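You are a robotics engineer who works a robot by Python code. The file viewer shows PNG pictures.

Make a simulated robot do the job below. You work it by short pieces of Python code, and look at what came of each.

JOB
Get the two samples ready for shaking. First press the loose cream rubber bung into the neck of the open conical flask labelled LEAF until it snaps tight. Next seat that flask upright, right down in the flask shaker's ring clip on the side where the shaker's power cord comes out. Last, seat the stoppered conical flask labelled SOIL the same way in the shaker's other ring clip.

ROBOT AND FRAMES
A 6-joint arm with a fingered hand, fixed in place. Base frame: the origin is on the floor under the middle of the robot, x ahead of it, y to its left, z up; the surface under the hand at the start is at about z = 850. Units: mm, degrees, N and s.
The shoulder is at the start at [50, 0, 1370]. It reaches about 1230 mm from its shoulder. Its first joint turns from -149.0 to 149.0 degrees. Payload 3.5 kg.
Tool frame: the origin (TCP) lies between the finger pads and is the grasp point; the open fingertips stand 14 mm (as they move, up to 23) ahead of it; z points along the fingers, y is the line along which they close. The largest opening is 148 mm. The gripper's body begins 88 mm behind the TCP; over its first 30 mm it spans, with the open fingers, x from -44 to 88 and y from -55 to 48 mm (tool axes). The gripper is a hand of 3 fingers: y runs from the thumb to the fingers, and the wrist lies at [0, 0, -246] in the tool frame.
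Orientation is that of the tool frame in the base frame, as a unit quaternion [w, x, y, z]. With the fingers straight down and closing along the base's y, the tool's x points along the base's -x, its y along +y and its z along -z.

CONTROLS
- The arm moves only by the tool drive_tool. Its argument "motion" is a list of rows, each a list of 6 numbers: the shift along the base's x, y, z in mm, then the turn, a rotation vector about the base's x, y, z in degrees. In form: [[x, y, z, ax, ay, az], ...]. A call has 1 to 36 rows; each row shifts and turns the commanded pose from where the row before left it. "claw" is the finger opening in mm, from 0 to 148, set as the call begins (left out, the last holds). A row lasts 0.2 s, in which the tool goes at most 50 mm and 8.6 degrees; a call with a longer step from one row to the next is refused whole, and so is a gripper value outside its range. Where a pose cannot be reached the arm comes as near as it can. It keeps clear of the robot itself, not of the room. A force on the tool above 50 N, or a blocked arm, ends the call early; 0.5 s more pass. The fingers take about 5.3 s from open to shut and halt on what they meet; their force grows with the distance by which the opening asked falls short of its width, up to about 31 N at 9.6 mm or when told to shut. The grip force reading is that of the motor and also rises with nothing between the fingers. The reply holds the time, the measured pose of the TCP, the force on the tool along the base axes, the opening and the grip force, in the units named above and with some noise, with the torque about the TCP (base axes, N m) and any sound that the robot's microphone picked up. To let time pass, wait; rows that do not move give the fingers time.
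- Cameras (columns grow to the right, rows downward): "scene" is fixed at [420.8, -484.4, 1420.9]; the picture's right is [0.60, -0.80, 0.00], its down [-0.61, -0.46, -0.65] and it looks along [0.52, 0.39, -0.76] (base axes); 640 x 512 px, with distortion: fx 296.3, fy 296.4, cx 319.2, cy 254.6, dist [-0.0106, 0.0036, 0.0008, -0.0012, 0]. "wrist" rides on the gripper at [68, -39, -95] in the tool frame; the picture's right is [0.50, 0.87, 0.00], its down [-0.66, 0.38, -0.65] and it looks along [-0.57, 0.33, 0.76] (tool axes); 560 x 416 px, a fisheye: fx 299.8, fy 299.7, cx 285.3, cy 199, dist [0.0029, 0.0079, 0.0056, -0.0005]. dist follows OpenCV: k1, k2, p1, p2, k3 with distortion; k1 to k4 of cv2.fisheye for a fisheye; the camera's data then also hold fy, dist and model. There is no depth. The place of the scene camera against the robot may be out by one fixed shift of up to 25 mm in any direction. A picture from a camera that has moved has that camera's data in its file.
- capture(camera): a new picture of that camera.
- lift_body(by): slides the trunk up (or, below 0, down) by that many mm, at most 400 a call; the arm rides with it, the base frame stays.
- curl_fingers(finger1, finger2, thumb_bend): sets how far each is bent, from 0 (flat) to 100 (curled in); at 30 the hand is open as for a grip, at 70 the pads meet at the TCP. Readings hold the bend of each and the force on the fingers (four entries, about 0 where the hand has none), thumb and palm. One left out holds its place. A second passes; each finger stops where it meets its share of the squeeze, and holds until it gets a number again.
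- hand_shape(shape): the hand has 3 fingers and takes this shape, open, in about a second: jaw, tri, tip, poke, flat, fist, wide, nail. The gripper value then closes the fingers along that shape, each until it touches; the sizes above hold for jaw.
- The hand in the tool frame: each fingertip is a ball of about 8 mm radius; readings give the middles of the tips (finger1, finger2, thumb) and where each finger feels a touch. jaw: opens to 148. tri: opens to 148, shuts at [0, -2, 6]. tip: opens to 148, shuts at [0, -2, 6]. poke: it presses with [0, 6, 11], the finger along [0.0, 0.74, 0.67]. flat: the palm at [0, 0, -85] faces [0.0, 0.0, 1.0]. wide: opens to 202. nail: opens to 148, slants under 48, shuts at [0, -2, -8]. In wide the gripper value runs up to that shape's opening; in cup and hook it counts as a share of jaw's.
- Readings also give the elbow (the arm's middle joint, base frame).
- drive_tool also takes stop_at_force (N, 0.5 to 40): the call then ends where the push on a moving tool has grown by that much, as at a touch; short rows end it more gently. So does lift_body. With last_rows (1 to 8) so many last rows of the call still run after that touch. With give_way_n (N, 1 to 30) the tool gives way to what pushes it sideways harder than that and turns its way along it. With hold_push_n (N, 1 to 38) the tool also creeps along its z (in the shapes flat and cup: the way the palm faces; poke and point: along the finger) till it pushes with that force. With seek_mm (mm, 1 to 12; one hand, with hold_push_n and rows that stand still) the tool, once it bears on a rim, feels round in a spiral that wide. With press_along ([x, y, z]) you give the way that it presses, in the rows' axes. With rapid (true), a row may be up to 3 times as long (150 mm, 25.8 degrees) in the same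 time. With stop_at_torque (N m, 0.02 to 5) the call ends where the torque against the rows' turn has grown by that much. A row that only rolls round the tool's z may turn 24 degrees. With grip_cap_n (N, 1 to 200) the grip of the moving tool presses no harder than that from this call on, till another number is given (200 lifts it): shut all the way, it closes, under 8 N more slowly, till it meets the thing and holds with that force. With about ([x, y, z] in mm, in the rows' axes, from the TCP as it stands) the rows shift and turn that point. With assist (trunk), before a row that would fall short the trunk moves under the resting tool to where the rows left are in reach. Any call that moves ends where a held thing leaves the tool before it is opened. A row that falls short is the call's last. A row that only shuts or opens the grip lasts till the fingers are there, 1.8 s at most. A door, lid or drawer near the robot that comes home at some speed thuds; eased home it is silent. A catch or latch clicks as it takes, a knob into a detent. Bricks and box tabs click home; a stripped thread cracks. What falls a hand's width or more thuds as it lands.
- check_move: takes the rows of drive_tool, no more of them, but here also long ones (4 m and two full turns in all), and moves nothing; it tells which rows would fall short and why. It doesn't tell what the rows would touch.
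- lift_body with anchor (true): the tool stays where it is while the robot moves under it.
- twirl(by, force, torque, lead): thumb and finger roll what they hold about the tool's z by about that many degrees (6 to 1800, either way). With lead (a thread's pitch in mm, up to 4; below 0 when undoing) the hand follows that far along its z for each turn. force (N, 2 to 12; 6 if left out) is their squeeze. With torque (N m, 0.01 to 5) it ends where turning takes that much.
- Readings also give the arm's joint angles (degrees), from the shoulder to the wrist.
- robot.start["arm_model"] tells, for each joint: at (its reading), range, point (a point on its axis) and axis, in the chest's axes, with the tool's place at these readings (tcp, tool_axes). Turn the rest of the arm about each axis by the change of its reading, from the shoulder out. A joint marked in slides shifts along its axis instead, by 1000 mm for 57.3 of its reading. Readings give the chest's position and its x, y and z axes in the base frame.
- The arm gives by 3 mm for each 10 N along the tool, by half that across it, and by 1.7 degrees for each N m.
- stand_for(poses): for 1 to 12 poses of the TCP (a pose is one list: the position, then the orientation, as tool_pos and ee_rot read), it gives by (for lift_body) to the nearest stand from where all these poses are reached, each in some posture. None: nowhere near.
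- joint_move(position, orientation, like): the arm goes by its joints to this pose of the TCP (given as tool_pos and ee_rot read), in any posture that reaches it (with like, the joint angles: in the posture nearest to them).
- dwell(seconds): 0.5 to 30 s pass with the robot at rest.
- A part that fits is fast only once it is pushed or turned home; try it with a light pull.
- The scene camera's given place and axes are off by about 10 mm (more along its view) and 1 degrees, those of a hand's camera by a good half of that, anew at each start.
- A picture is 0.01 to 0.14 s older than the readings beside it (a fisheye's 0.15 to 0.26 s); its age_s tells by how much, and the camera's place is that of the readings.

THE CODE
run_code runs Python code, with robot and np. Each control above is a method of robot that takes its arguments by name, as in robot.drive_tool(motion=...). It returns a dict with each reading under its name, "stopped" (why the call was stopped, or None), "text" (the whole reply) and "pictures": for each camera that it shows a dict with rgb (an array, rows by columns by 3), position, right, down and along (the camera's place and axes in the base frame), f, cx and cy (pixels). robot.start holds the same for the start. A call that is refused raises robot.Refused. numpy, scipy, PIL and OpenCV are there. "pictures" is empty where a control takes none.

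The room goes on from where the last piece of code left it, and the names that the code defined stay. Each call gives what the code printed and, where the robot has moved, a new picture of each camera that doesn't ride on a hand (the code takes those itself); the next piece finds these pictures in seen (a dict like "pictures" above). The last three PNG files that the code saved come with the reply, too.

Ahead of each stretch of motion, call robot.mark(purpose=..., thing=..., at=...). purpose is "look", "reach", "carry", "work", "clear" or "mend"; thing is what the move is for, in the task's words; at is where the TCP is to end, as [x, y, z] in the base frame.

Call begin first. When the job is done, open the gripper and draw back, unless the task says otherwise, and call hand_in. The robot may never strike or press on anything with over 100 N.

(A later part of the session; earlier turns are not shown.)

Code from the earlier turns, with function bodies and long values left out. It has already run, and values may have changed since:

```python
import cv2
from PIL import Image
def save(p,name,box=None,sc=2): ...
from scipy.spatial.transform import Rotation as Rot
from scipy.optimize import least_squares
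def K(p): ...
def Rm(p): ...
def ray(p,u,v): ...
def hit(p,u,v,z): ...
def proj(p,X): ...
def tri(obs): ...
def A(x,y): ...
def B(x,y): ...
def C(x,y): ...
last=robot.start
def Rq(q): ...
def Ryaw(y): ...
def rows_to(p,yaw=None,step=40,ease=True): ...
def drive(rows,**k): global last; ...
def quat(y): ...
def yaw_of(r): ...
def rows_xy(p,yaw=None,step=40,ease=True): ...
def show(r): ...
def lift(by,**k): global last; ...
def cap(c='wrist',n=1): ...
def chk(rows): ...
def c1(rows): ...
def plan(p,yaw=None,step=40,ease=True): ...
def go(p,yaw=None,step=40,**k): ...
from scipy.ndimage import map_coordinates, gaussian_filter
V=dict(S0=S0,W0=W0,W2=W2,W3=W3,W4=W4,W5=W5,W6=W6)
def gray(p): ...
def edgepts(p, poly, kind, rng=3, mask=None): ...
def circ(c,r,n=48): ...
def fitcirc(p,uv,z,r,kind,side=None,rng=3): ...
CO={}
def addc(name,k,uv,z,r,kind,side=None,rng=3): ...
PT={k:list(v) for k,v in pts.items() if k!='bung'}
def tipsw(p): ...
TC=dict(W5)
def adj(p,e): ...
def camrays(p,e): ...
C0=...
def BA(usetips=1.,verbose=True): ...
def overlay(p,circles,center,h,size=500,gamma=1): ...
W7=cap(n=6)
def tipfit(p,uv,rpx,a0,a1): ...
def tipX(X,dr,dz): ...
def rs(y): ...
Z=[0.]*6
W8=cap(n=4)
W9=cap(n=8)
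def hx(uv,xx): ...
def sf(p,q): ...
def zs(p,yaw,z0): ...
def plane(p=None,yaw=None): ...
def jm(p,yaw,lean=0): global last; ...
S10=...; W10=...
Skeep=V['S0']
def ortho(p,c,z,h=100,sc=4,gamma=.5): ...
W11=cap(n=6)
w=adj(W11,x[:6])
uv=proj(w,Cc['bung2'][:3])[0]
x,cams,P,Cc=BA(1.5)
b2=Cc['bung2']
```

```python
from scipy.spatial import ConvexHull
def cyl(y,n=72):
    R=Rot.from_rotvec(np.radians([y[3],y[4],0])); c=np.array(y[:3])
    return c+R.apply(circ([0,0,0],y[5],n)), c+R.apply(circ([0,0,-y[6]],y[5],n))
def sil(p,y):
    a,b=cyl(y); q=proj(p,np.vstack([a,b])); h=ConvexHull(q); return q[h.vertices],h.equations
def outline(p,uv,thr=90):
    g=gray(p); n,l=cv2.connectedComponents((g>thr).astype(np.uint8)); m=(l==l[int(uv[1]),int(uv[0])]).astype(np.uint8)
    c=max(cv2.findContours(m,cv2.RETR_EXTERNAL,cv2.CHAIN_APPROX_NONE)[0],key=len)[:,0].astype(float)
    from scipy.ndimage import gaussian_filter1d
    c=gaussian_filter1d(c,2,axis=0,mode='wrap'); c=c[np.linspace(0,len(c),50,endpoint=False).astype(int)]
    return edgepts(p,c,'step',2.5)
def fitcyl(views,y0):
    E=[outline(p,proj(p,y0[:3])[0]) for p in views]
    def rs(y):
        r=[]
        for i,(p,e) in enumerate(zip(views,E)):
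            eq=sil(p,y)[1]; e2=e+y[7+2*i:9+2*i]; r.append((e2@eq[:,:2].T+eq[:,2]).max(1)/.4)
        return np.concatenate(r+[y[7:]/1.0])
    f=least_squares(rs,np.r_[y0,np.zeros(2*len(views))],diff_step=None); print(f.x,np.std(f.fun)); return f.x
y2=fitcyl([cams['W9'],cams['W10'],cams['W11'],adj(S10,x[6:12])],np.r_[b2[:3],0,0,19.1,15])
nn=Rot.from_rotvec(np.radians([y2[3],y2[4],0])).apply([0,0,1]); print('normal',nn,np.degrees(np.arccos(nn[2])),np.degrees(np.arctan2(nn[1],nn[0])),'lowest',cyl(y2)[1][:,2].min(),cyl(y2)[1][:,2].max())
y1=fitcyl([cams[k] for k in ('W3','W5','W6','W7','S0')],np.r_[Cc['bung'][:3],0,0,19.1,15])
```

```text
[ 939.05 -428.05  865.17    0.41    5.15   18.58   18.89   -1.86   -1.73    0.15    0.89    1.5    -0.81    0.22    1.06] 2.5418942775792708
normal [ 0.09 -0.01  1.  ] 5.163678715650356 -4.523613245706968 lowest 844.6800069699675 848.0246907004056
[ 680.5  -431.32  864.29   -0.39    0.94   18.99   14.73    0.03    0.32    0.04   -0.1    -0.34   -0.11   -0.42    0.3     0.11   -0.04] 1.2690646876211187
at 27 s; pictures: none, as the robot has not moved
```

```python
views=[cams['W9'],cams['W10'],cams['W11'],adj(S10,x[6:12])]
E=[outline(p,proj(p,b2[:3])[0],60) for p in views]
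# top face edge in W11
a=np.linspace(0,2*np.pi,60,endpoint=False); th=np.radians(18)
el=np.array(C(559,281))+np.stack([40*np.cos(a),31.5*np.sin(a)],1)@np.array([[np.cos(th),np.sin(th)],[-np.sin(th),np.cos(th)]])
Et=edgepts(W11,el,'step',3)
def rs(y):
    r=[]
    for i,(p,e) in enumerate(zip(views,E)):
        eq=sil(p,y)[1]; e2=e+y[7+2*i:9+2*i]; r.append((e2@eq[:,:2].T+eq[:,2]).max(1)/.4)
    eq=ConvexHull(proj(views[2],cyl(y)[0])).equations; r.append(((Et+y[11:13])@eq[:,:2].T+eq[:,2]).max(1)/.4)
    return np.concatenate(r+[y[7:]/1.0])
best=None
for t in ([0,0],[10,0],[10,-10],[0,-10],[-10,0],[10,10]):
    f=least_squares(rs,np.r_[b2[:3],t,19.1,15,np.zeros(8)],loss='soft_l1'); print(f.x[:7],f.cost)
    if best is None or f.cost<best.cost: best=f
y2=best.x; print(y2)
nn=Rot.from_rotvec(np.radians([y2[3],y2[4],0])).apply([0,0,1]); print('normal',nn,np.degrees(np.arccos(nn[2])),np.degrees(np.arctan2(nn[1],nn[0])),'lowest',cyl(y2)[1][:,2].min(),cyl(y2)[1][:,2].max())
T=[]
for i,(p,e,h) in enumerate(zip(views,E,(25,30,60,16))):
    c=e.mean(0); sc=250/h; M=np.array([[sc,0,250-c[0]*sc],[0,sc,250-c[1]*sc]]); t=cv2.warpAffine(p['rgb'],M,(500,500),flags=cv2.INTER_CUBIC)
    for q in (np.vstack([e,Et]) if i==2 else e): cv2.circle(t,tuple(int(round(v)) for v in M@np.r_[q,1]),2,(255,0,0),-1)
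    for q in proj(p,np.vstack(cyl(y2)))-y2[7+2*i:9+2*i]: cv2.circle(t,tuple(int(round(v)) for v in M@np.r_[q,1]),1,(0,160,255),-1)
    T.append(t)
Image.fromarray(np.vstack([np.hstack(T[:2]),np.hstack(T[2:])])).save('a.png')
```

```text
[ 936.69 -426.59  868.76    8.09   -3.51   19.     14.57] 49.260102666348146
[ 936.69 -426.59  868.76    8.09   -3.51   19.     14.57] 49.260102666319256
[ 936.69 -426.59  868.76    8.09   -3.51   19.     14.57] 49.2601026666166
[ 936.69 -426.59  868.76    8.09   -3.51   19.     14.57] 49.2601026662703
[ 936.69 -426.59  868.76    8.09   -3.51   19.     14.57] 49.260102666269376
[ 936.69 -426.59  868.76    8.09   -3.51   19.     14.57] 49.260102666218515
[ 936.69 -426.59  868.76    8.09   -3.51   19.     14.57    0.19    0.56   -0.62   -0.12   -0.15   -0.19   -0.19   -0.67]
normal [-0.06 -0.14  0.99] 8.81875668193822 -113.48947113230332 lowest 851.4457497428159 857.267958572055
at 27 s; pictures: a.png
```

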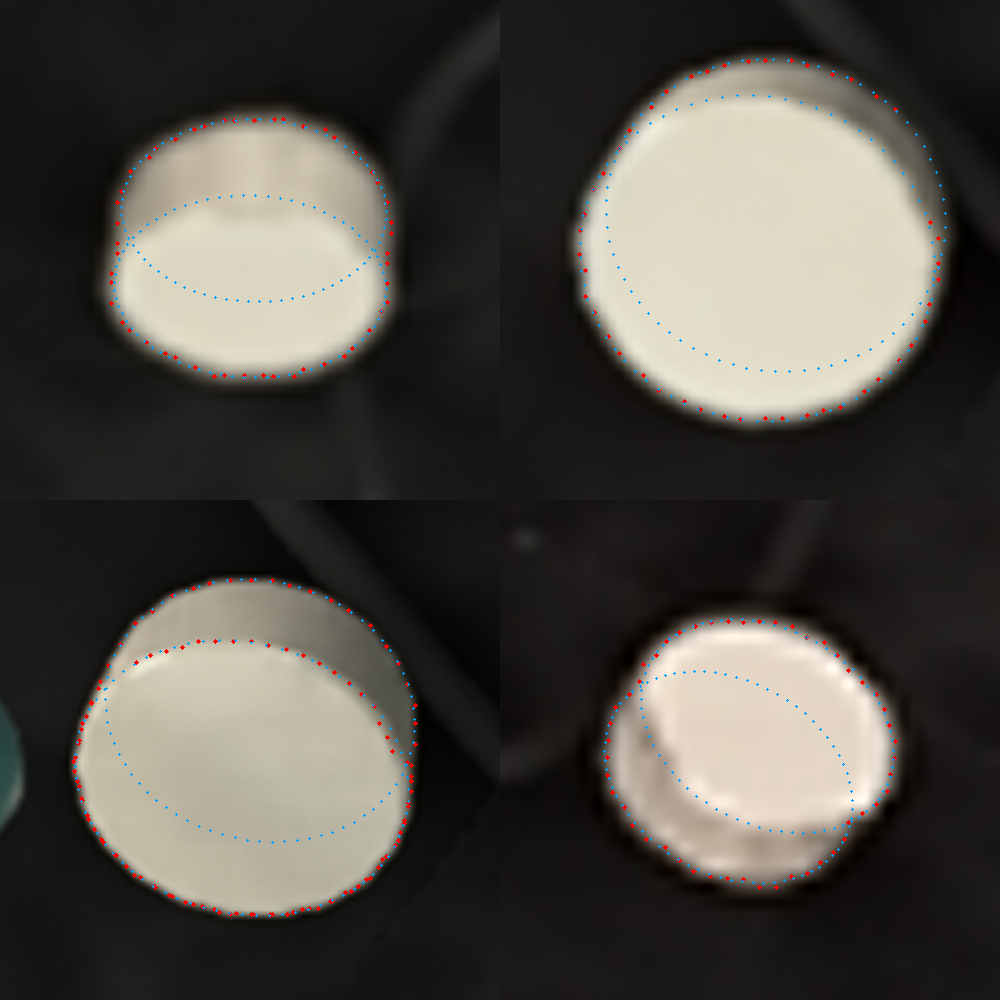

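```python
robot.mark(purpose='mend',thing='cream rubber bung',at=[937.2,-425.6,868])
jm([937.2,-425.6],-90)
lift(868-plane(),stop_at_force=3)
if not last['stopped']:
    show(drive([Z]*6,claw=0,grip_cap_n=5))
W12=cap(n=1); save(W12,'c.png')
```

```text
clock: 27.4 | tool_pos: [935.4, -424.3, 897.1] | ee_rot: [0.0, 0.706, 0.708, 0.0] | ft_force: [0.0, 0.3, 1.6] | moment: [0.0, -0.02, 0.0] | width: 58.3 | gripper_force: 0.0 | bend: [55.0, 54.0, 54.0] | finger forces: [0.1, 0.0, 0.1, 0.0, 0.1, 0.0] | fingertips: [[32.5, 17.8, 6.0], [-32.1, 18.0, 5.7], [0.3, -37.1, 5.4]] | joint angles: [25.6, 0.0, 15.8, 15.4, 0.0, -90.1, -25.7]
clock: 29.7 | tool_pos: [937.3, -425.8, 868.5] | ee_rot: [-0.001, 0.706, 0.708, 0.0] | ft_force: [-0.5, 0.9, -0.6] | moment: [0.0, 0.01, -0.01] | width: 58.3 | gripper_force: 0.1 | bend: [55.0, 54.0, 54.0] | finger forces: [0.0, 0.0, 0.1, 0.1, 0.1, 0.0] | fingertips: [[32.5, 17.8, 6.0], [-32.1, 18.0, 5.7], [0.3, -37.1, 5.4]] | joint angles: [25.7, 0.0, 15.8, 15.4, 0.0, -90.1, -25.7]
clock: 32.5 | tool_pos: [937.3, -425.4, 868.8] | ee_rot: [-0.001, 0.706, 0.708, 0.0] | ft_force: [0.1, 1.3, 0.3] | mean force: [0.28, 0.9, 0.87] | moment: [0.04, 0.0, 0.04] | width: 32.3 | gripper_force: 3.8 | bend: [63.0, 60.0, 60.0] | finger forces: [2.5, 4.3, 0.0, 0.0, 4.3, 0.0] | fingertips: [[18.9, 9.7, 6.8], [-23.3, 12.7, 5.8], [0.0, -26.9, 5.8]] | touch: [[13.7, 7.2, 7.0], [-18.0, 9.6, 4.8], [-1.6, -21.3, 5.6]] | joint angles: [25.6, 0.0, 15.8, 15.4, 0.1, -90.1, -25.7]
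at 33 s; pictures: scene, c.png
```

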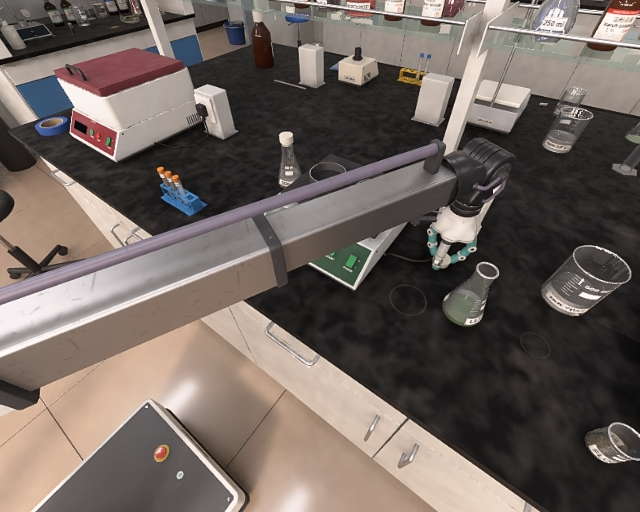

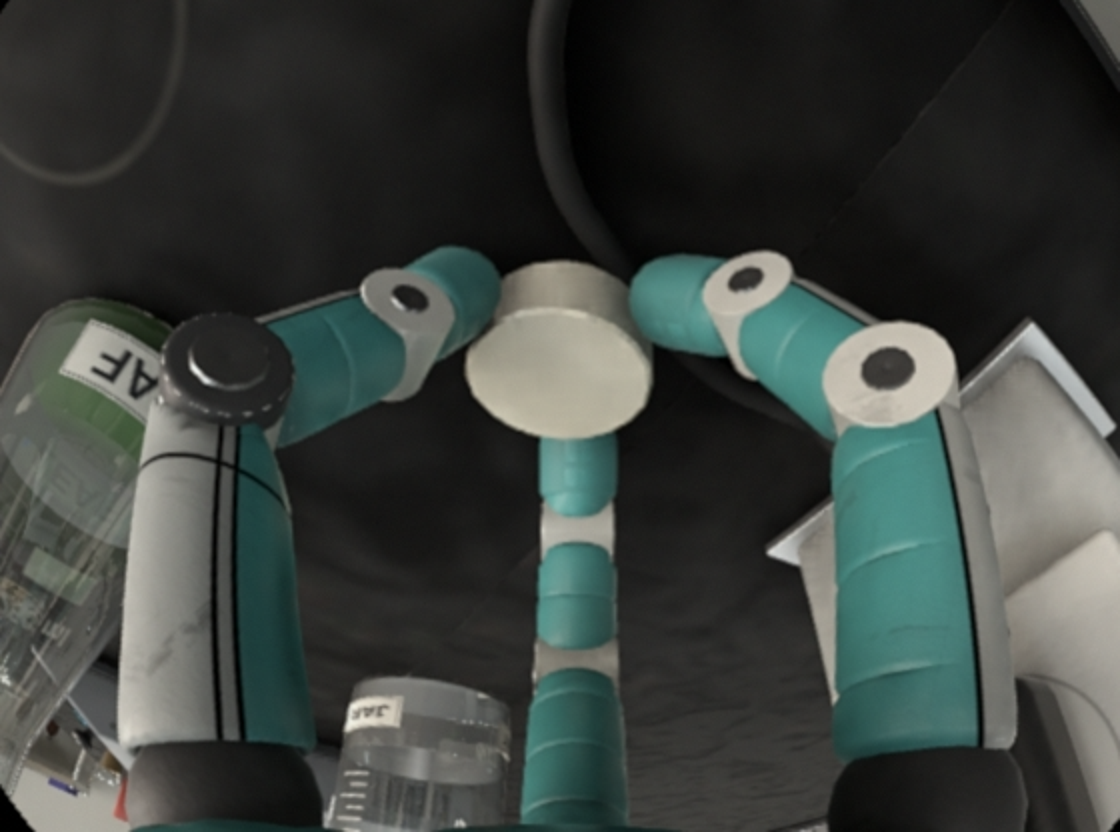

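```python
robot.mark(purpose='mend',thing='cream rubber bung',at=[930,-452,865])
lift(8)
if last['width']>25:
    jm([930,-452],-90)
W13=cap(n=1); save(W13,'c.png')
```

```text
clock: 33.2 | tool_pos: [937.2, -426.7, 876.3] | ee_rot: [-0.001, 0.706, 0.708, -0.001] | ft_force: [-0.1, 0.5, -0.5] | moment: [0.0, -0.01, -0.02] | width: 32.6 | gripper_force: 3.5 | bend: [63.0, 60.0, 60.0] | finger forces: [3.6, 4.2, 0.0, 0.0, 4.2, 0.0] | fingertips: [[18.3, 9.4, 5.9], [-23.3, 12.7, 5.8], [0.0, -26.9, 5.8]] | touch: [[12.6, 7.1, 7.1], [-18.5, 9.4, 4.6], [-1.3, -21.3, 5.9]] | joint angles: [25.6, 0.0, 15.8, 15.4, 0.0, -90.1, -25.7]
clock: 34.0 | tool_pos: [930.8, -451.5, 875.8] | ee_rot: [-0.001, 0.706, 0.708, 0.0] | ft_force: [-0.3, -0.1, 0.1] | moment: [-0.03, 0.0, -0.01] | width: 32.6 | gripper_force: 4.0 | bend: [63.0, 60.0, 60.0] | finger forces: [3.7, 4.2, 0.1, 0.0, 4.2, 0.1] | fingertips: [[18.3, 9.4, 5.9], [-23.3, 12.7, 5.8], [0.0, -26.9, 5.8]] | touch: [[14.0, 6.6, 7.1], [-17.7, 9.7, 5.1], [-1.0, -21.1, 6.0]] | joint angles: [27.2, 0.0, 15.9, 15.6, 0.1, -90.1, -27.3]
at 34 s; pictures: scene, c.png
```

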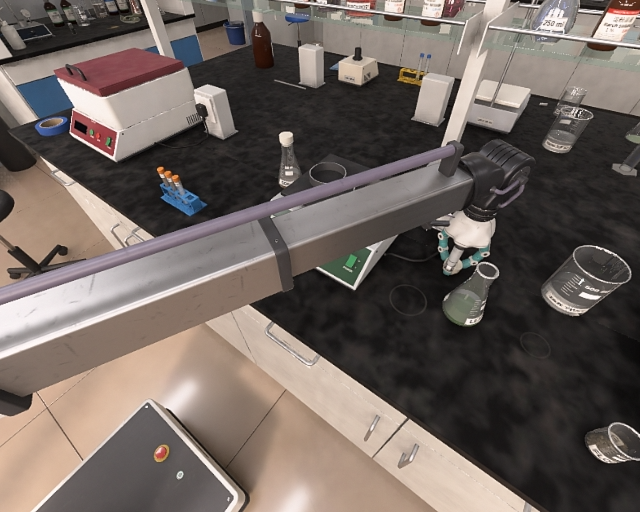

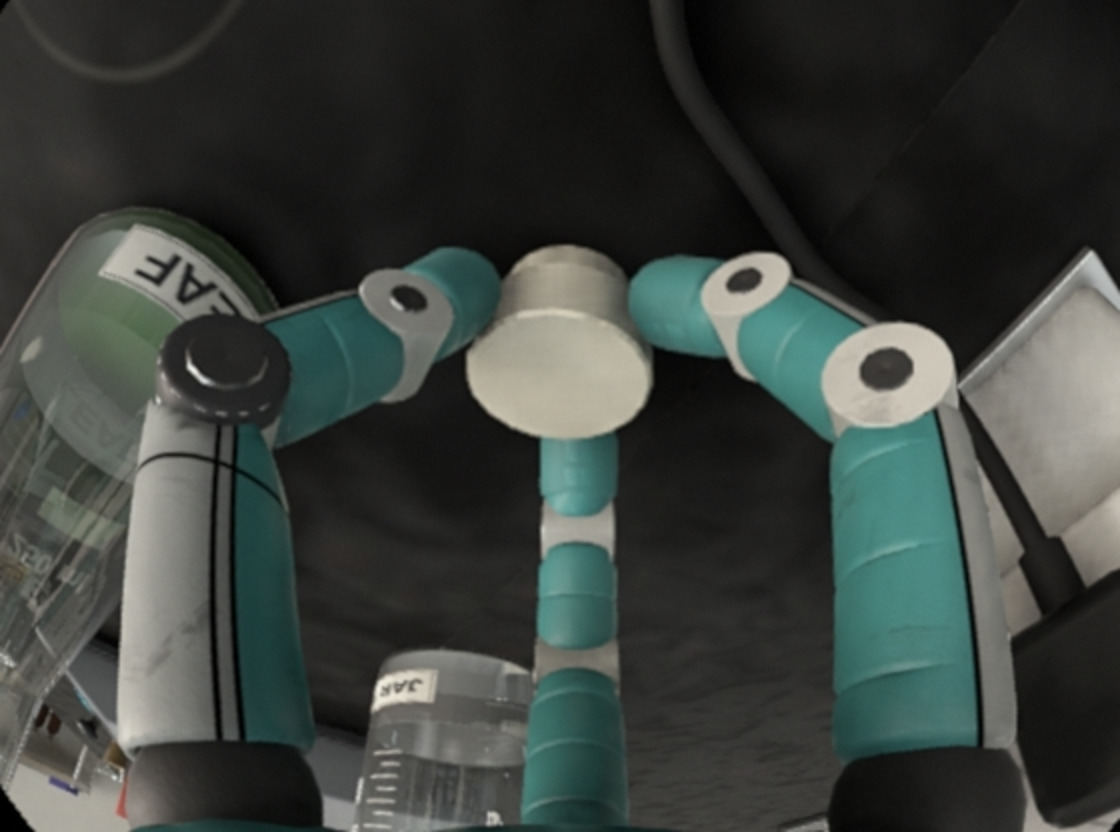

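```python
lift(865.4-plane(),stop_at_force=12)
W14=cap(n=2); save(W14,'c.png',(200,100,380,240),6)
tc=adj(TC,x[:6])
def inhand(p,y0=None):
    # bung pose in the tool frame from its top face's edge
    def top(y,n=60): return np.array(y[:3])+Rot.from_rotvec(np.radians([y[3],y[4],0])).apply(circ([0,0,0],19.0,n))
    y=np.array(y0 if y0 is not None else [-3,-2,0,0,0.],float)
    for rng in (7,4,2):
        e=edgepts(p,proj(tc,top(y)),'step',rng)
        def rs(y):
            eq=ConvexHull(proj(tc,top(y,120))).equations; return (e@eq[:,:2].T+eq[:,2]).max(1)/.3
        f=least_squares(rs,y,loss='cauchy'); y=f.x
    n=Rot.from_rotvec(np.radians([y[3],y[4],0])).apply([0,0,1]); print('top',y,'bottom',y[:3]+14.7*n,'res',np.median(abs(f.fun)),len(e)); return y,y[:3]+14.7*n
inhand(W7,[0,0,2,0,0]); inhand(W8,[0,0,0,0,0]); inhand(W13,[-4,-2,0,-3,8]); inhand(W14)
```

```text
clock: 35.5 | tool_pos: [929.5, -452.2, 865.5] | ee_rot: [0.0, 0.706, 0.708, 0.0] | ft_force: [0.6, -0.5, 3.2] | moment: [-0.04, -0.03, 0.01] | width: 32.8 | gripper_force: 4.8 | bend: [63.0, 60.0, 60.0] | finger forces: [5.7, 5.3, 0.0, 0.0, 5.0, 0.0] | fingertips: [[18.3, 9.4, 5.9], [-22.4, 13.4, 6.3], [0.4, -26.7, 5.8]] | touch: [[14.6, 7.6, 8.8], [-17.8, 10.3, 5.3], [-0.7, -20.9, 5.8]] | joint angles: [27.2, 0.0, 15.9, 15.6, 0.0, -90.0, -27.3]
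top [ 2.63 -0.15  2.77  0.52 -0.19] bottom [ 2.58 -0.29 17.47] res 0.47018240903298647 59
top [-0.7   0.79 -0.27  0.5   0.1 ] bottom [-0.68  0.66 14.43] res 0.6603559845024165 60
top [-4.92 -1.9   1.34  0.28  7.36] bottom [-3.04 -1.97 15.92] res 0.6618794906658584 56
top [-4.35 -1.98  0.46  0.22  5.34] bottom [-2.98 -2.03 15.1 ] res 0.5244335997188662 55
at 36 s; pictures: scene, c.png
```

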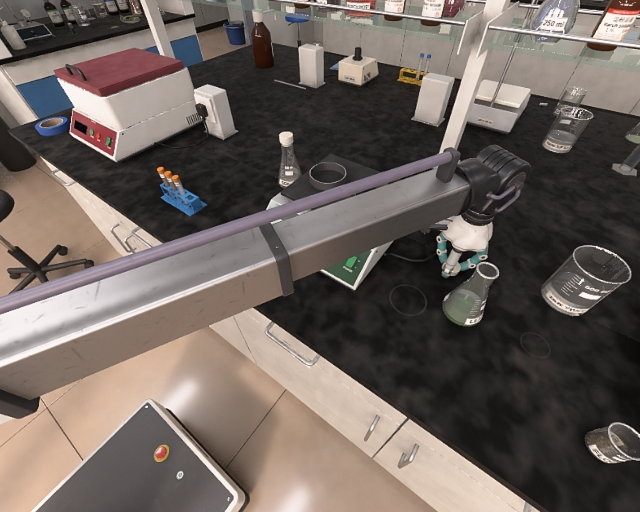

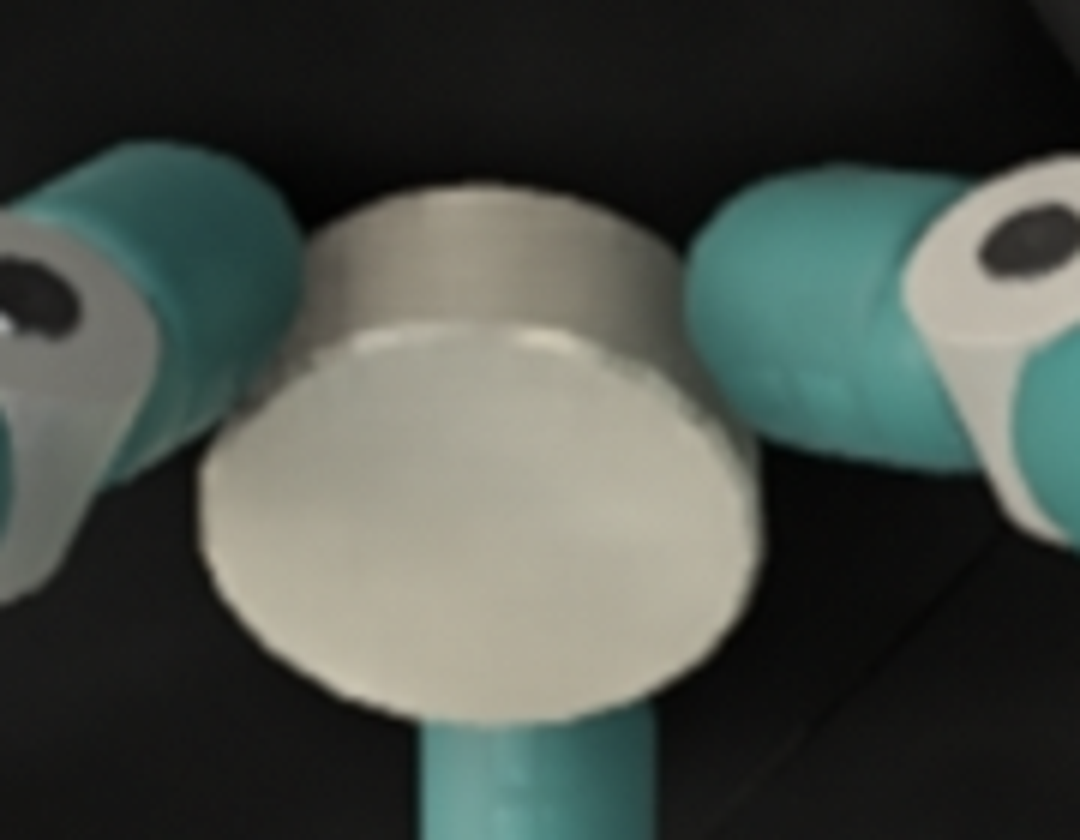

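```python
show(drive([Z],claw=46))
show(drive([Z]*6,claw=0,grip_cap_n=6))
W15=cap(n=2); save(W15,'c.png',(200,100,380,240),6)
inhand(W15,[-2,-1,0,0,0])
```

```text
clock: 37.0 | tool_pos: [929.6, -452.4, 865.2] | ee_rot: [-0.001, 0.706, 0.708, 0.0] | ft_force: [0.3, 0.6, 0.7] | mean force: [0.03, 0.04, 1.97] | moment: [0.01, 0.03, -0.01] | width: 50.2 | gripper_force: 0.1 | bend: [55.0, 57.0, 57.0] | finger forces: [0.3, 0.1, 0.0, 0.0, 0.0, 0.0] | fingertips: [[30.6, 17.6, 5.7], [-28.7, 15.9, 6.5], [-0.1, -32.0, 6.0]] | joint angles: [27.2, 0.0, 15.9, 15.6, 0.0, -90.1, -27.3]
clock: 39.4 | tool_pos: [929.6, -452.5, 865.1] | ee_rot: [-0.001, 0.706, 0.708, 0.0] | ft_force: [0.2, 1.1, 0.1] | mean force: [0.16, -0.05, 0.77] | moment: [-0.02, 0.01, -0.01] | width: 34.6 | gripper_force: 5.8 | bend: [64.0, 60.0, 60.0] | finger forces: [4.4, 4.6, 0.1, 0.0, 4.6, 0.0] | fingertips: [[17.5, 9.5, 6.4], [-23.1, 13.0, 6.5], [0.3, -27.3, 6.1]] | touch: [[12.3, 6.2, 5.5], [-17.9, 9.1, 6.2], [-1.8, -20.6, 6.0]] | joint angles: [27.2, 0.0, 15.9, 15.6, 0.0, -90.1, -27.3]
top [-3.86 -2.37  1.23 -0.49  0.31] bottom [-3.78 -2.25 15.92] res 0.62743687512049 53
at 39 s; pictures: scene, c.png
```

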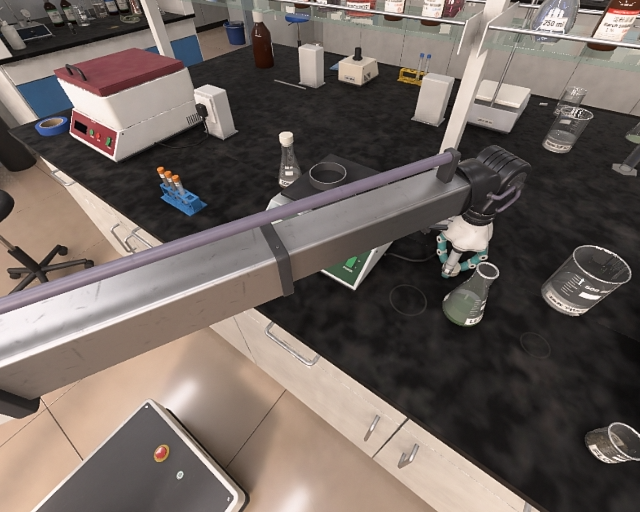

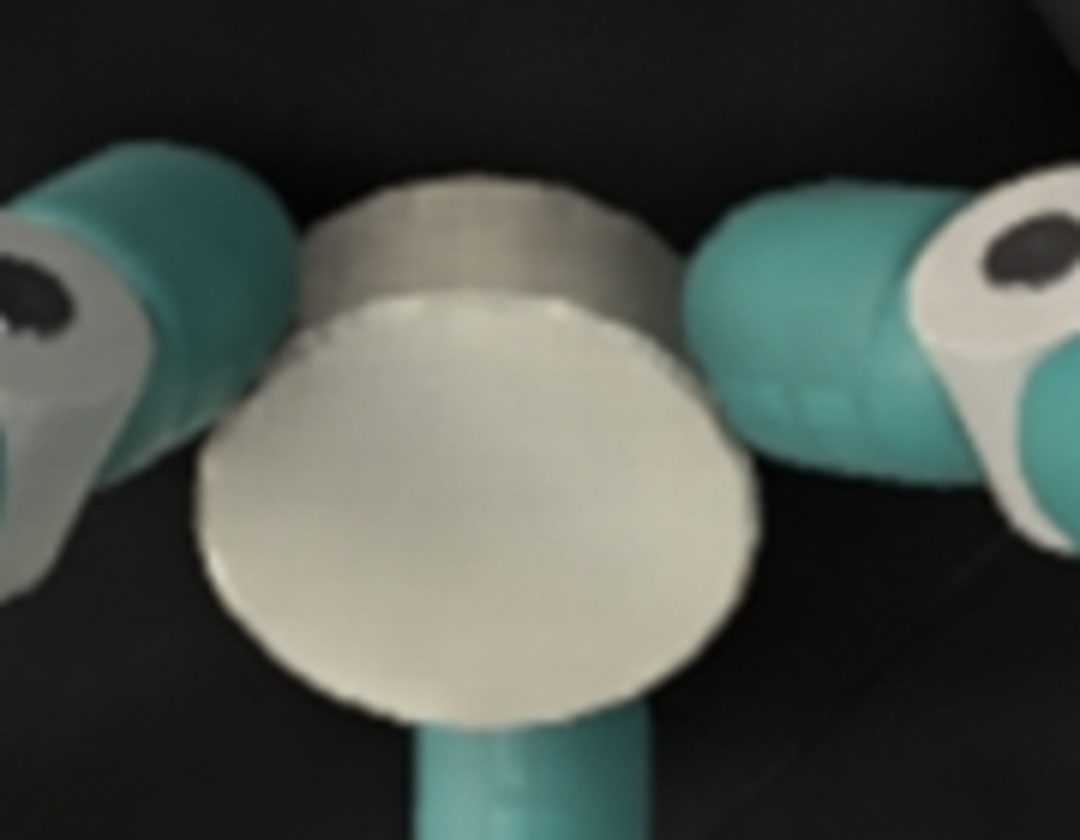

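```python
off=np.array([-3.8,-2.2,0]); L=Cc['leaf'][:3].copy()
tgt=L-Ryaw(-150).apply(off); print(L,tgt)
robot.mark(purpose='carry',thing='cream rubber bung',at=[float(tgt[0]),float(tgt[1]),1005])
lift(168)
if last['width']>28 and not last['stopped']:
    jm(tgt,-150)
W16=cap(n=3); S16=cap('scene',3)
save(W16,'c.png'); save(S16,'b.png',(440,210,550,320),9)
inhand(W16,[-3.8,-2.3,1,0,0])
```

```text
[ 836.39 -512.37  987.56] [ 840.78 -512.38  987.56]
clock: 41.7 | tool_pos: [930.4, -452.0, 1033.8] | ee_rot: [-0.001, 0.706, 0.708, -0.001] | ft_force: [-0.2, 0.1, -0.6] | moment: [-0.02, 0.02, -0.02] | width: 34.6 | gripper_force: 6.1 | bend: [64.0, 60.0, 60.0] | finger forces: [4.4, 4.8, 0.0, 0.1, 4.6, 0.0] | fingertips: [[17.5, 9.5, 6.4], [-23.1, 13.0, 6.5], [0.3, -27.3, 6.1]] | touch: [[12.2, 7.0, 5.7], [-17.6, 8.6, 6.0], [-0.9, -21.1, 6.0]] | joint angles: [27.2, 0.0, 15.9, 15.6, 0.0, -90.1, -27.3]
clock: 43.6 | tool_pos: [840.5, -514.1, 1033.4] | ee_rot: [0.0, 0.966, 0.258, 0.001] | ft_force: [-0.7, 0.8, 0.1] | moment: [0.0, 0.0, -0.05] | width: 34.7 | gripper_force: 5.5 | bend: [63.0, 60.0, 60.0] | finger forces: [4.2, 5.0, 0.0, 0.0, 4.5, 0.0] | fingertips: [[17.2, 10.4, 5.9], [-23.1, 13.0, 6.5], [0.3, -27.3, 6.1]] | touch: [[11.5, 7.1, 5.8], [-17.6, 10.1, 6.7], [-1.1, -20.9, 5.8]] | joint angles: [33.0, 0.0, 14.6, 14.2, 0.0, -90.0, 27.2]
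top [-4.09 -2.19  1.38  0.    0.14] bottom [-4.05 -2.19 16.08] res 0.46286641286049723 49
at 44 s; pictures: scene, c.png, b.png
```

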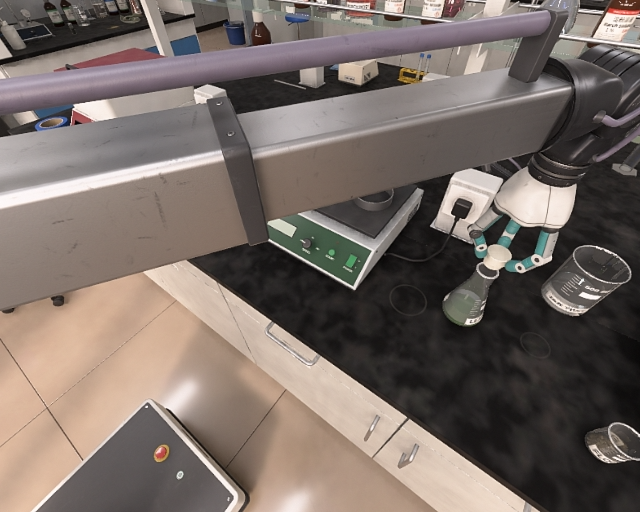

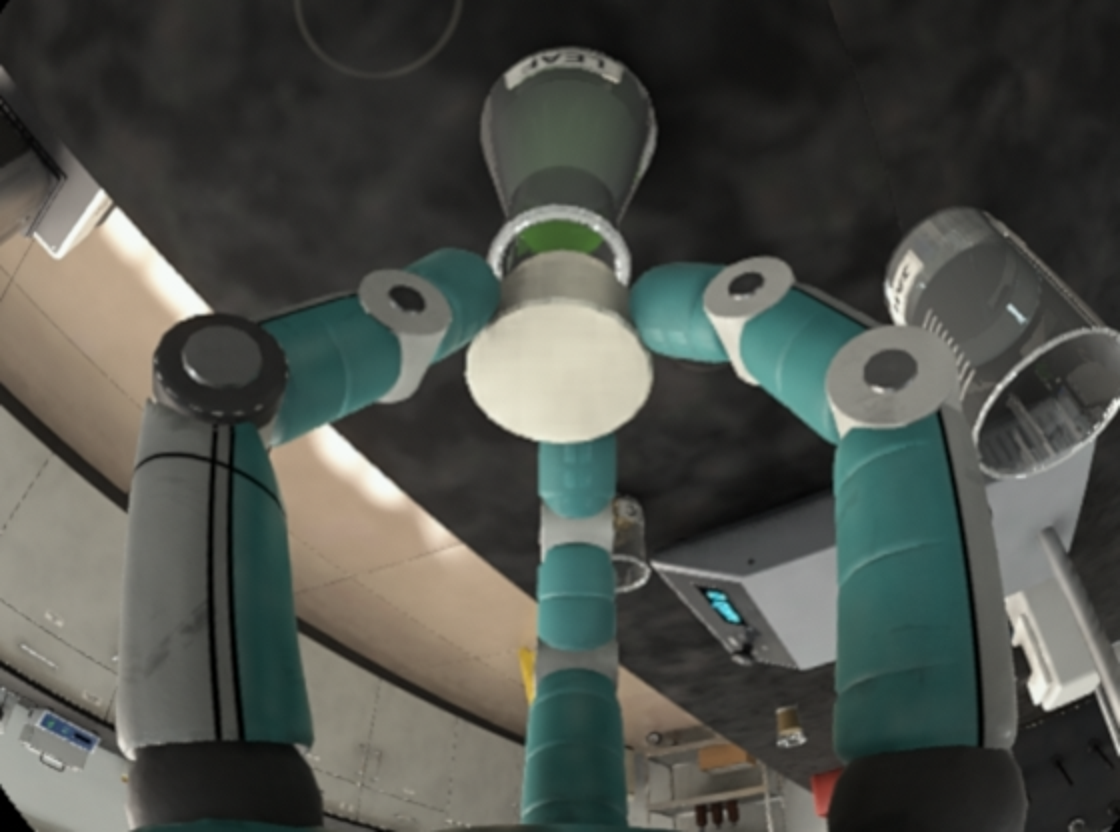

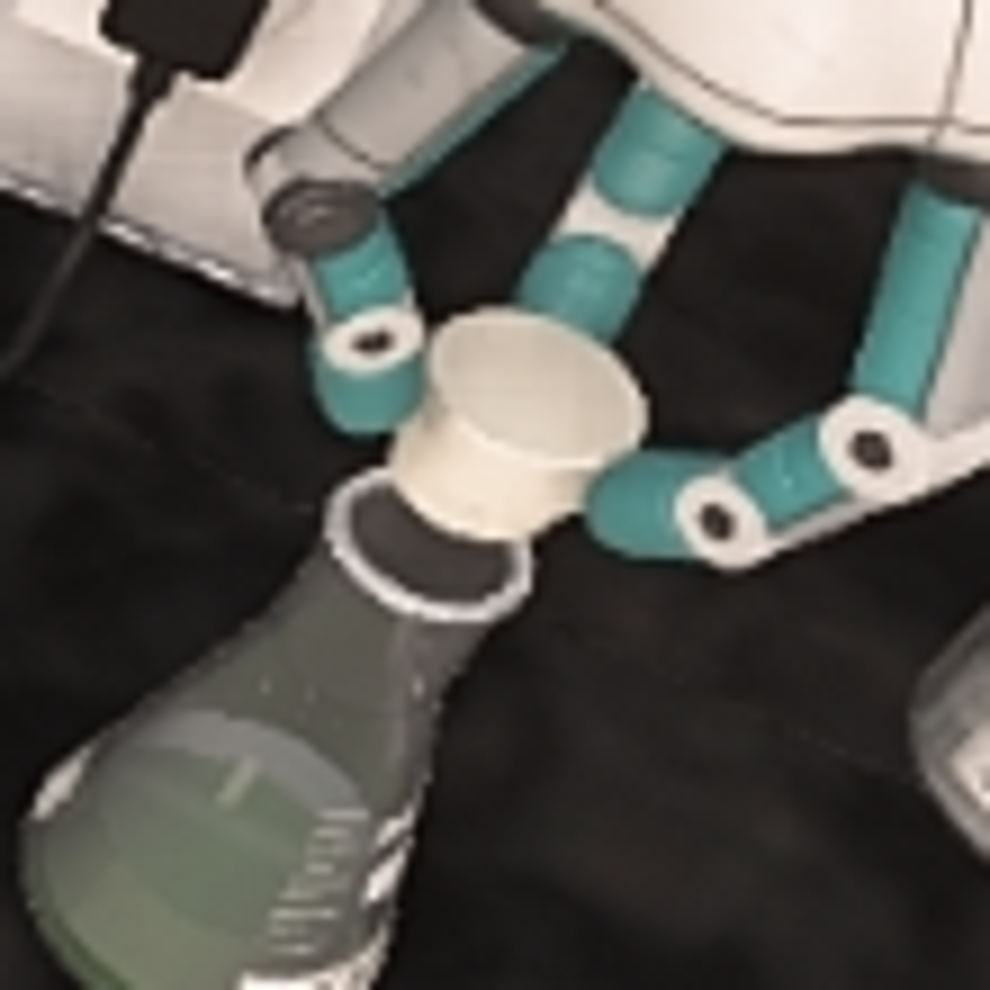

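```python
def rimfit(p,cam,c0,r0,sel):
    g=gray(p); c=np.array(c0,float); X=circ(c,r0,90); E=[]
    for q in X:
        u=(q-c)/r0
        if not sel(u): continue
        s=np.arange(-6,6,.05); uv=proj(cam,q+s[:,None]*u); v=map_coordinates(g,[uv[:,1],uv[:,0]],order=1)
        m=v>(125)
        if m.sum()>5: E.append(uv[m].mean(0))
    return np.array(E)
Er=rimfit(W16,tc,[-4,-2.2,45.9],17.05,lambda u:u@[.866,-.5,0]>.05)
for z in (44,45.9,48):
    H=np.array([hit(tc,*q,z) for q in Er])
    f=least_squares(lambda y:np.hypot(*(H[:,:2]-y[:2]).T)-y[2],[0,0,17],loss='soft_l1',f_scale=.2); f2=least_squares(lambda y:np.hypot(*(H[:,:2]-y[:2]).T)-17.05,[0,0]); print(z,f.x,np.std(f.fun),f2.x)
V['W16']=W16; CO['leaf']['W16']=Er
w=adj(W16,x[:6]); q=proj(w,circ(Cc['stain'][:3],Cc['stain'][3])); CO['stain']['W16']=edgepts(W16,q,'ridge',4,q[:,1]>5)
w=cams['W11']; q=proj(w,circ(Cc['stain'][:3],Cc['stain'][3])); CO['stain']['W11']=edgepts(W11,q,'ridge',4,(q[:,1]>5)&(q[:,0]>8))
CO.pop('bung2',None)
x,cams,P,Cc=BA(1.5); tc=adj(TC,x[:6])
yb,_=inhand(W16,[-3.8,-2.3,1,0,0])
def tool2w(k,X): 
    return cams[k]['position']+Rm(cams[k])@Rm(tc).T@(np.array(X)-tc['position'])
bw=tool2w('W16',yb[:3]); print('bung world',bw,'diff',bw-Cc['leaf'][:3])
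sc_=adj(S16,x[6:12]); e,c,r=fitcirc(sc_,proj(sc_,bw)[0],bw[2],19,'step',1); print('scene bung',c,r)
l=Cc['leaf']
Image.fromarray(np.hstack([overlay(sc_,[(bw,19),(l[:3],l[3])],bw-[0,0,20],28,600),overlay(cams['W16'],[(bw,19),(l[:3],l[3]),([bw[0],bw[1],l[2]],l[3])],bw-[0,0,20],75,600)])).save('a.png')
```

```text
44 [-3.93 -3.74 16.67] 0.09791352102736249 [-4.36 -3.51]
45.9 [-4.88 -3.27 16.9 ] 0.09928168999038992 [-5.05 -3.19]
48 [-5.94 -2.76 17.15] 0.10079430379772186 [-5.82 -2.82]
cost 76.95636409290994 mount [-0.74 -0.63 -0.25 -0.04  0.79  3.79] [0.1  0.1  0.08 0.31 0.29 0.42] scene [  0.15  -0.17   1.18 -20.76   8.94  15.23]
soil top [ 974.16   66.83 1000.93]
FLb [737.73 -12.39 870.6 ]
FRb [ 738.59 -309.81  869.09]
platFL [834.36 -27.51 941.04]
start [ 772.84 -225.8   904.89]
disp [784.13 -36.04 909.95]
disp2 [763.96 -36.2  894.52]
disp3 [ 763.98 -115.71  894.07]
disp4 [ 786.94 -115.14  908.28]
postFR [1294.54 -321.9   853.2 ]
postFL [1299.07 -242.44  851.32]
sockL [1038.83 -359.07  850.61]
bung [ 680.79 -431.2   863.88   19.08] [0.5  0.38 0.84 0.15]
leaf [ 835.2  -512.34  988.61   16.89] [0.48 0.45 0.58 0.1 ]
stain [ 796.54 -411.22  849.75   38.07] [0.48 0.42 0.69 0.11]
ringL [942.62 -94.99 967.51  45.5 ] [1.29 0.66 1.07 0.21]
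ringR [ 942.75 -227.03  967.6    45.67] [1.71 0.66 1.38 0.29]
tipres [ 0.47  0.24  0.12  0.55  0.37 -0.5  -0.25 -0.6  -2.03  0.76  0.26  0.74]
scene tips [ 0.3  -0.55 -1.29 -0.16 -0.37 -0.33  1.66 -0.33 -0.23 -0.98 -0.71 -1.41 -1.03  1.51 -2.43  1.33]
top [-4.01 -2.31  1.26 -0.14  0.02] bottom [-4.   -2.27 15.96] res 0.6206544136368091 49
bung world [ 836.32 -513.04 1032.45] diff [ 1.12 -0.7  43.83]
scene bung [ 839.   -513.04 1032.45] 18.806457763856848
at 44 s; pictures: a.png
```

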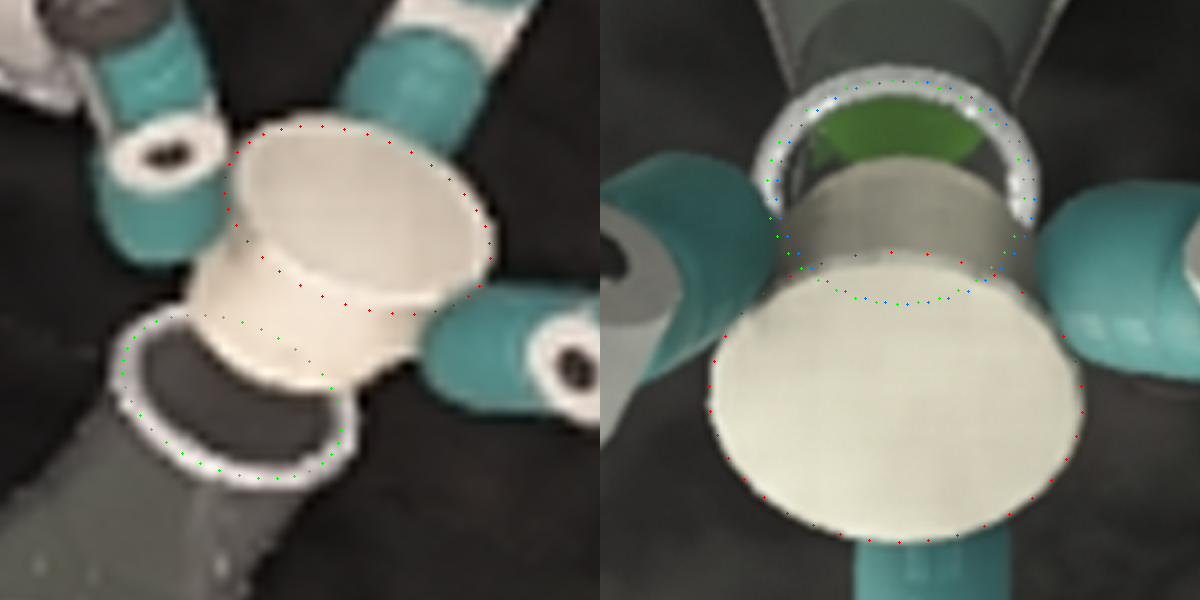

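```python
show(drive([[-1.3,0.6,0,0,0,0]]))
lift(-34,stop_at_force=3)
W17=cap(n=3); S17=cap('scene',3)
save(W17,'c.png',(180,10,400,240),4.5); save(S17,'b.png',(440,220,540,320),9)
inhand(W17,[-3.8,-2.3,1,0,0]); print(plane())
```

```text
clock: 44.0 | tool_pos: [838.8, -511.8, 1031.9] | ee_rot: [0.0, 0.966, 0.259, 0.001] | ft_force: [0.9, -0.2, -0.2] | moment: [-0.05, -0.02, -0.02] | width: 34.7 | gripper_force: 5.4 | bend: [63.0, 60.0, 60.0] | finger forces: [4.3, 5.0, 0.1, 0.0, 4.4, 0.0] | fingertips: [[17.2, 10.4, 5.9], [-23.1, 13.0, 6.5], [0.3, -27.3, 6.1]] | touch: [[12.5, 7.0, 6.6], [-17.9, 10.2, 5.7], [-1.1, -21.0, 5.3]] | joint angles: [32.9, 0.0, 14.5, 14.2, 0.0, -90.0, 27.1]
clock: 46.4 | tool_pos: [840.1, -511.0, 1006.7] | ee_rot: [0.0, 0.966, 0.259, 0.001] | ft_force: [0.6, -0.1, -2.5] | moment: [0.01, 0.02, 0.0] | width: 36.2 | gripper_force: 5.7 | bend: [63.0, 60.0, 59.0] | finger forces: [4.3, 5.2, 0.0, 0.0, 5.1, 0.1] | fingertips: [[17.0, 10.9, 5.6], [-23.6, 13.6, 6.4], [0.6, -25.9, 5.1]] | touch: [[12.1, 8.1, 4.9], [-18.6, 10.5, 6.0], [-1.2, -20.2, 5.4]] | joint angles: [32.9, 0.0, 14.5, 14.2, 0.0, -90.0, 27.1] | heard: snap | stopped: the force on the tool changed by as much as was asked; the commanded pose is now the measured one
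top [-4.12 -1.58  1.08  0.29  0.38] bottom [-4.02 -1.65 15.78] res 0.4948837825373668 47
1006.575
at 47 s; pictures: scene, c.png, b.png
```

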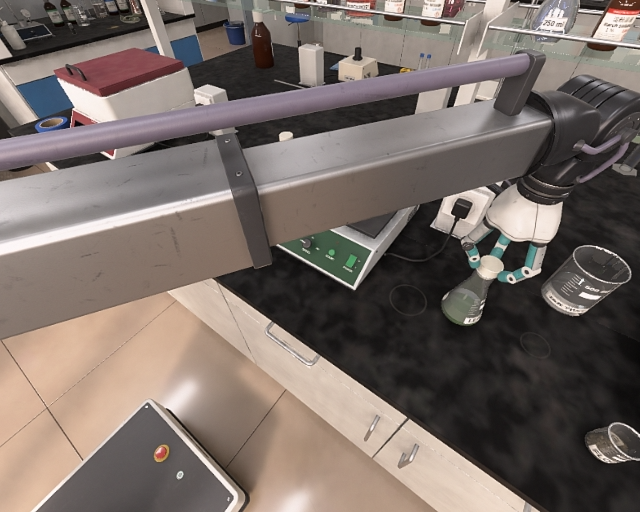

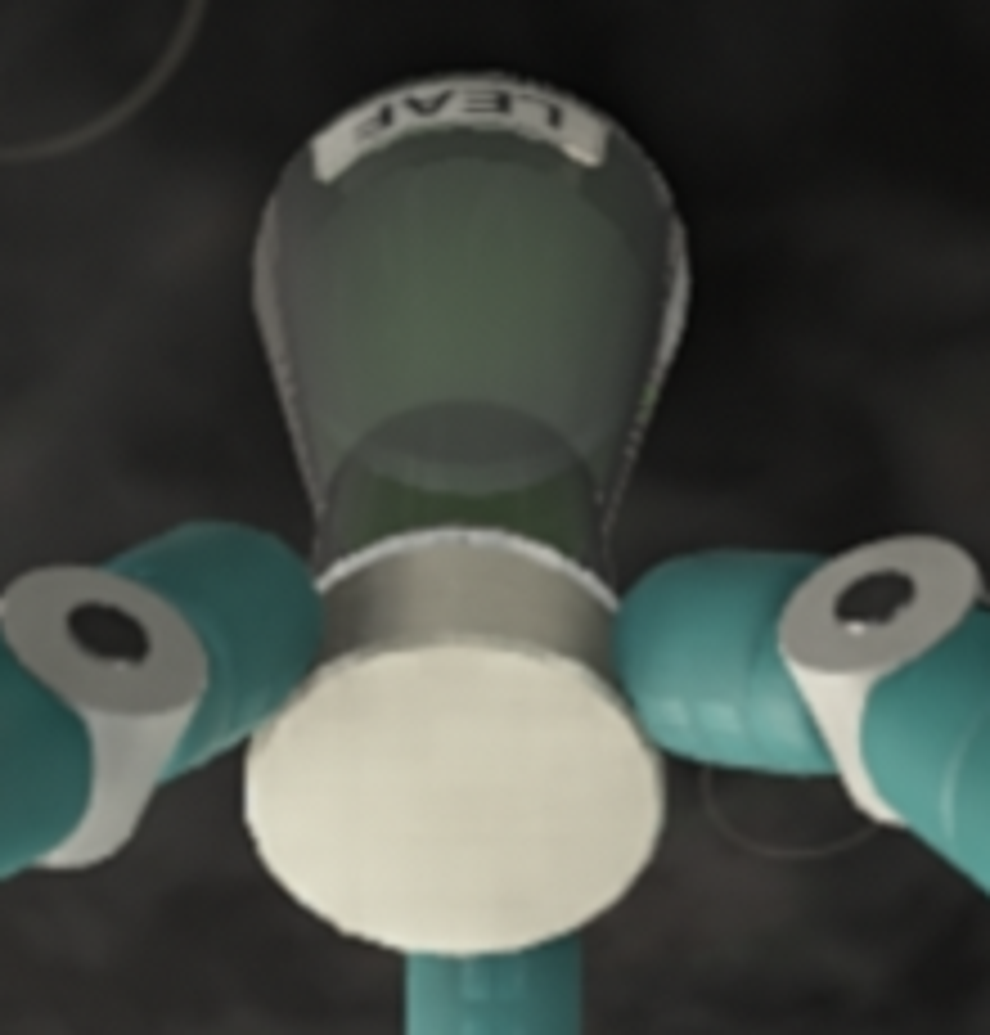

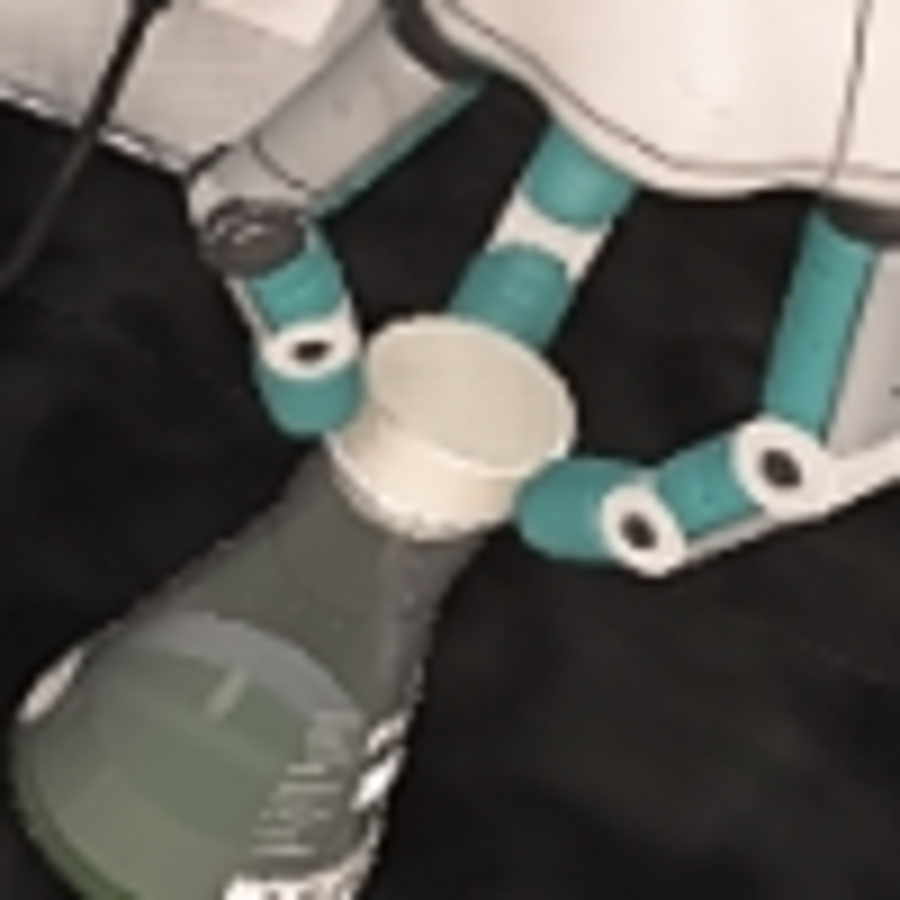

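```python
robot.mark(purpose='work',thing='cream rubber bung',at=[839.5,-511.5,1003])
lift(-5,stop_at_force=10)
W18=cap(n=3); S18=cap('scene',3)
save(W18,'c.png',(180,10,400,240),4.5); save(S18,'b.png',(430,230,530,330),9)
yb,_=inhand(W18,[-3.8,-2.3,1,0,0]); print(plane())
l=Cc['leaf']; prof=[(0,38),(6,41.5),(15,42),(30,39),(60,31),(90,22),(110,17),(130,17)]
Image.fromarray(np.hstack([overlay(cams[k],[([l[0],l[1],850+z],r) for z,r in prof],l[:3]-[0,0,70],h,700,.6) for k,h in (('W6',90),('S0',38))])).save('a.png')
```

```text
clock: 47.7 | tool_pos: [838.5, -511.8, 1003.8] | ee_rot: [-0.001, 0.966, 0.259, 0.0] | ft_force: [0.4, 0.8, 2.4] | moment: [0.0, -0.02, 0.03] | width: 37.6 | gripper_force: 5.7 | bend: [63.0, 61.0, 59.0] | finger forces: [5.1, 6.1, 0.0, 0.0, 6.0, 0.0] | fingertips: [[18.4, 12.0, 4.9], [-22.3, 13.6, 5.0], [0.6, -25.9, 5.1]] | touch: [[12.3, 8.0, 4.1], [-18.0, 9.8, 5.2], [-1.8, -19.7, 5.6]] | joint angles: [32.9, 0.0, 14.5, 14.2, 0.0, -90.1, 27.1] | stopped: the force on the tool changed by as much as was asked; the commanded pose is now the measured one
top [-4.74 -1.28 -0.66  0.82  1.82] bottom [-4.27 -1.49 14.03] res 0.7275232267594589 56
1003.175
at 48 s; pictures: scene, c.png, b.png, a.png
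```

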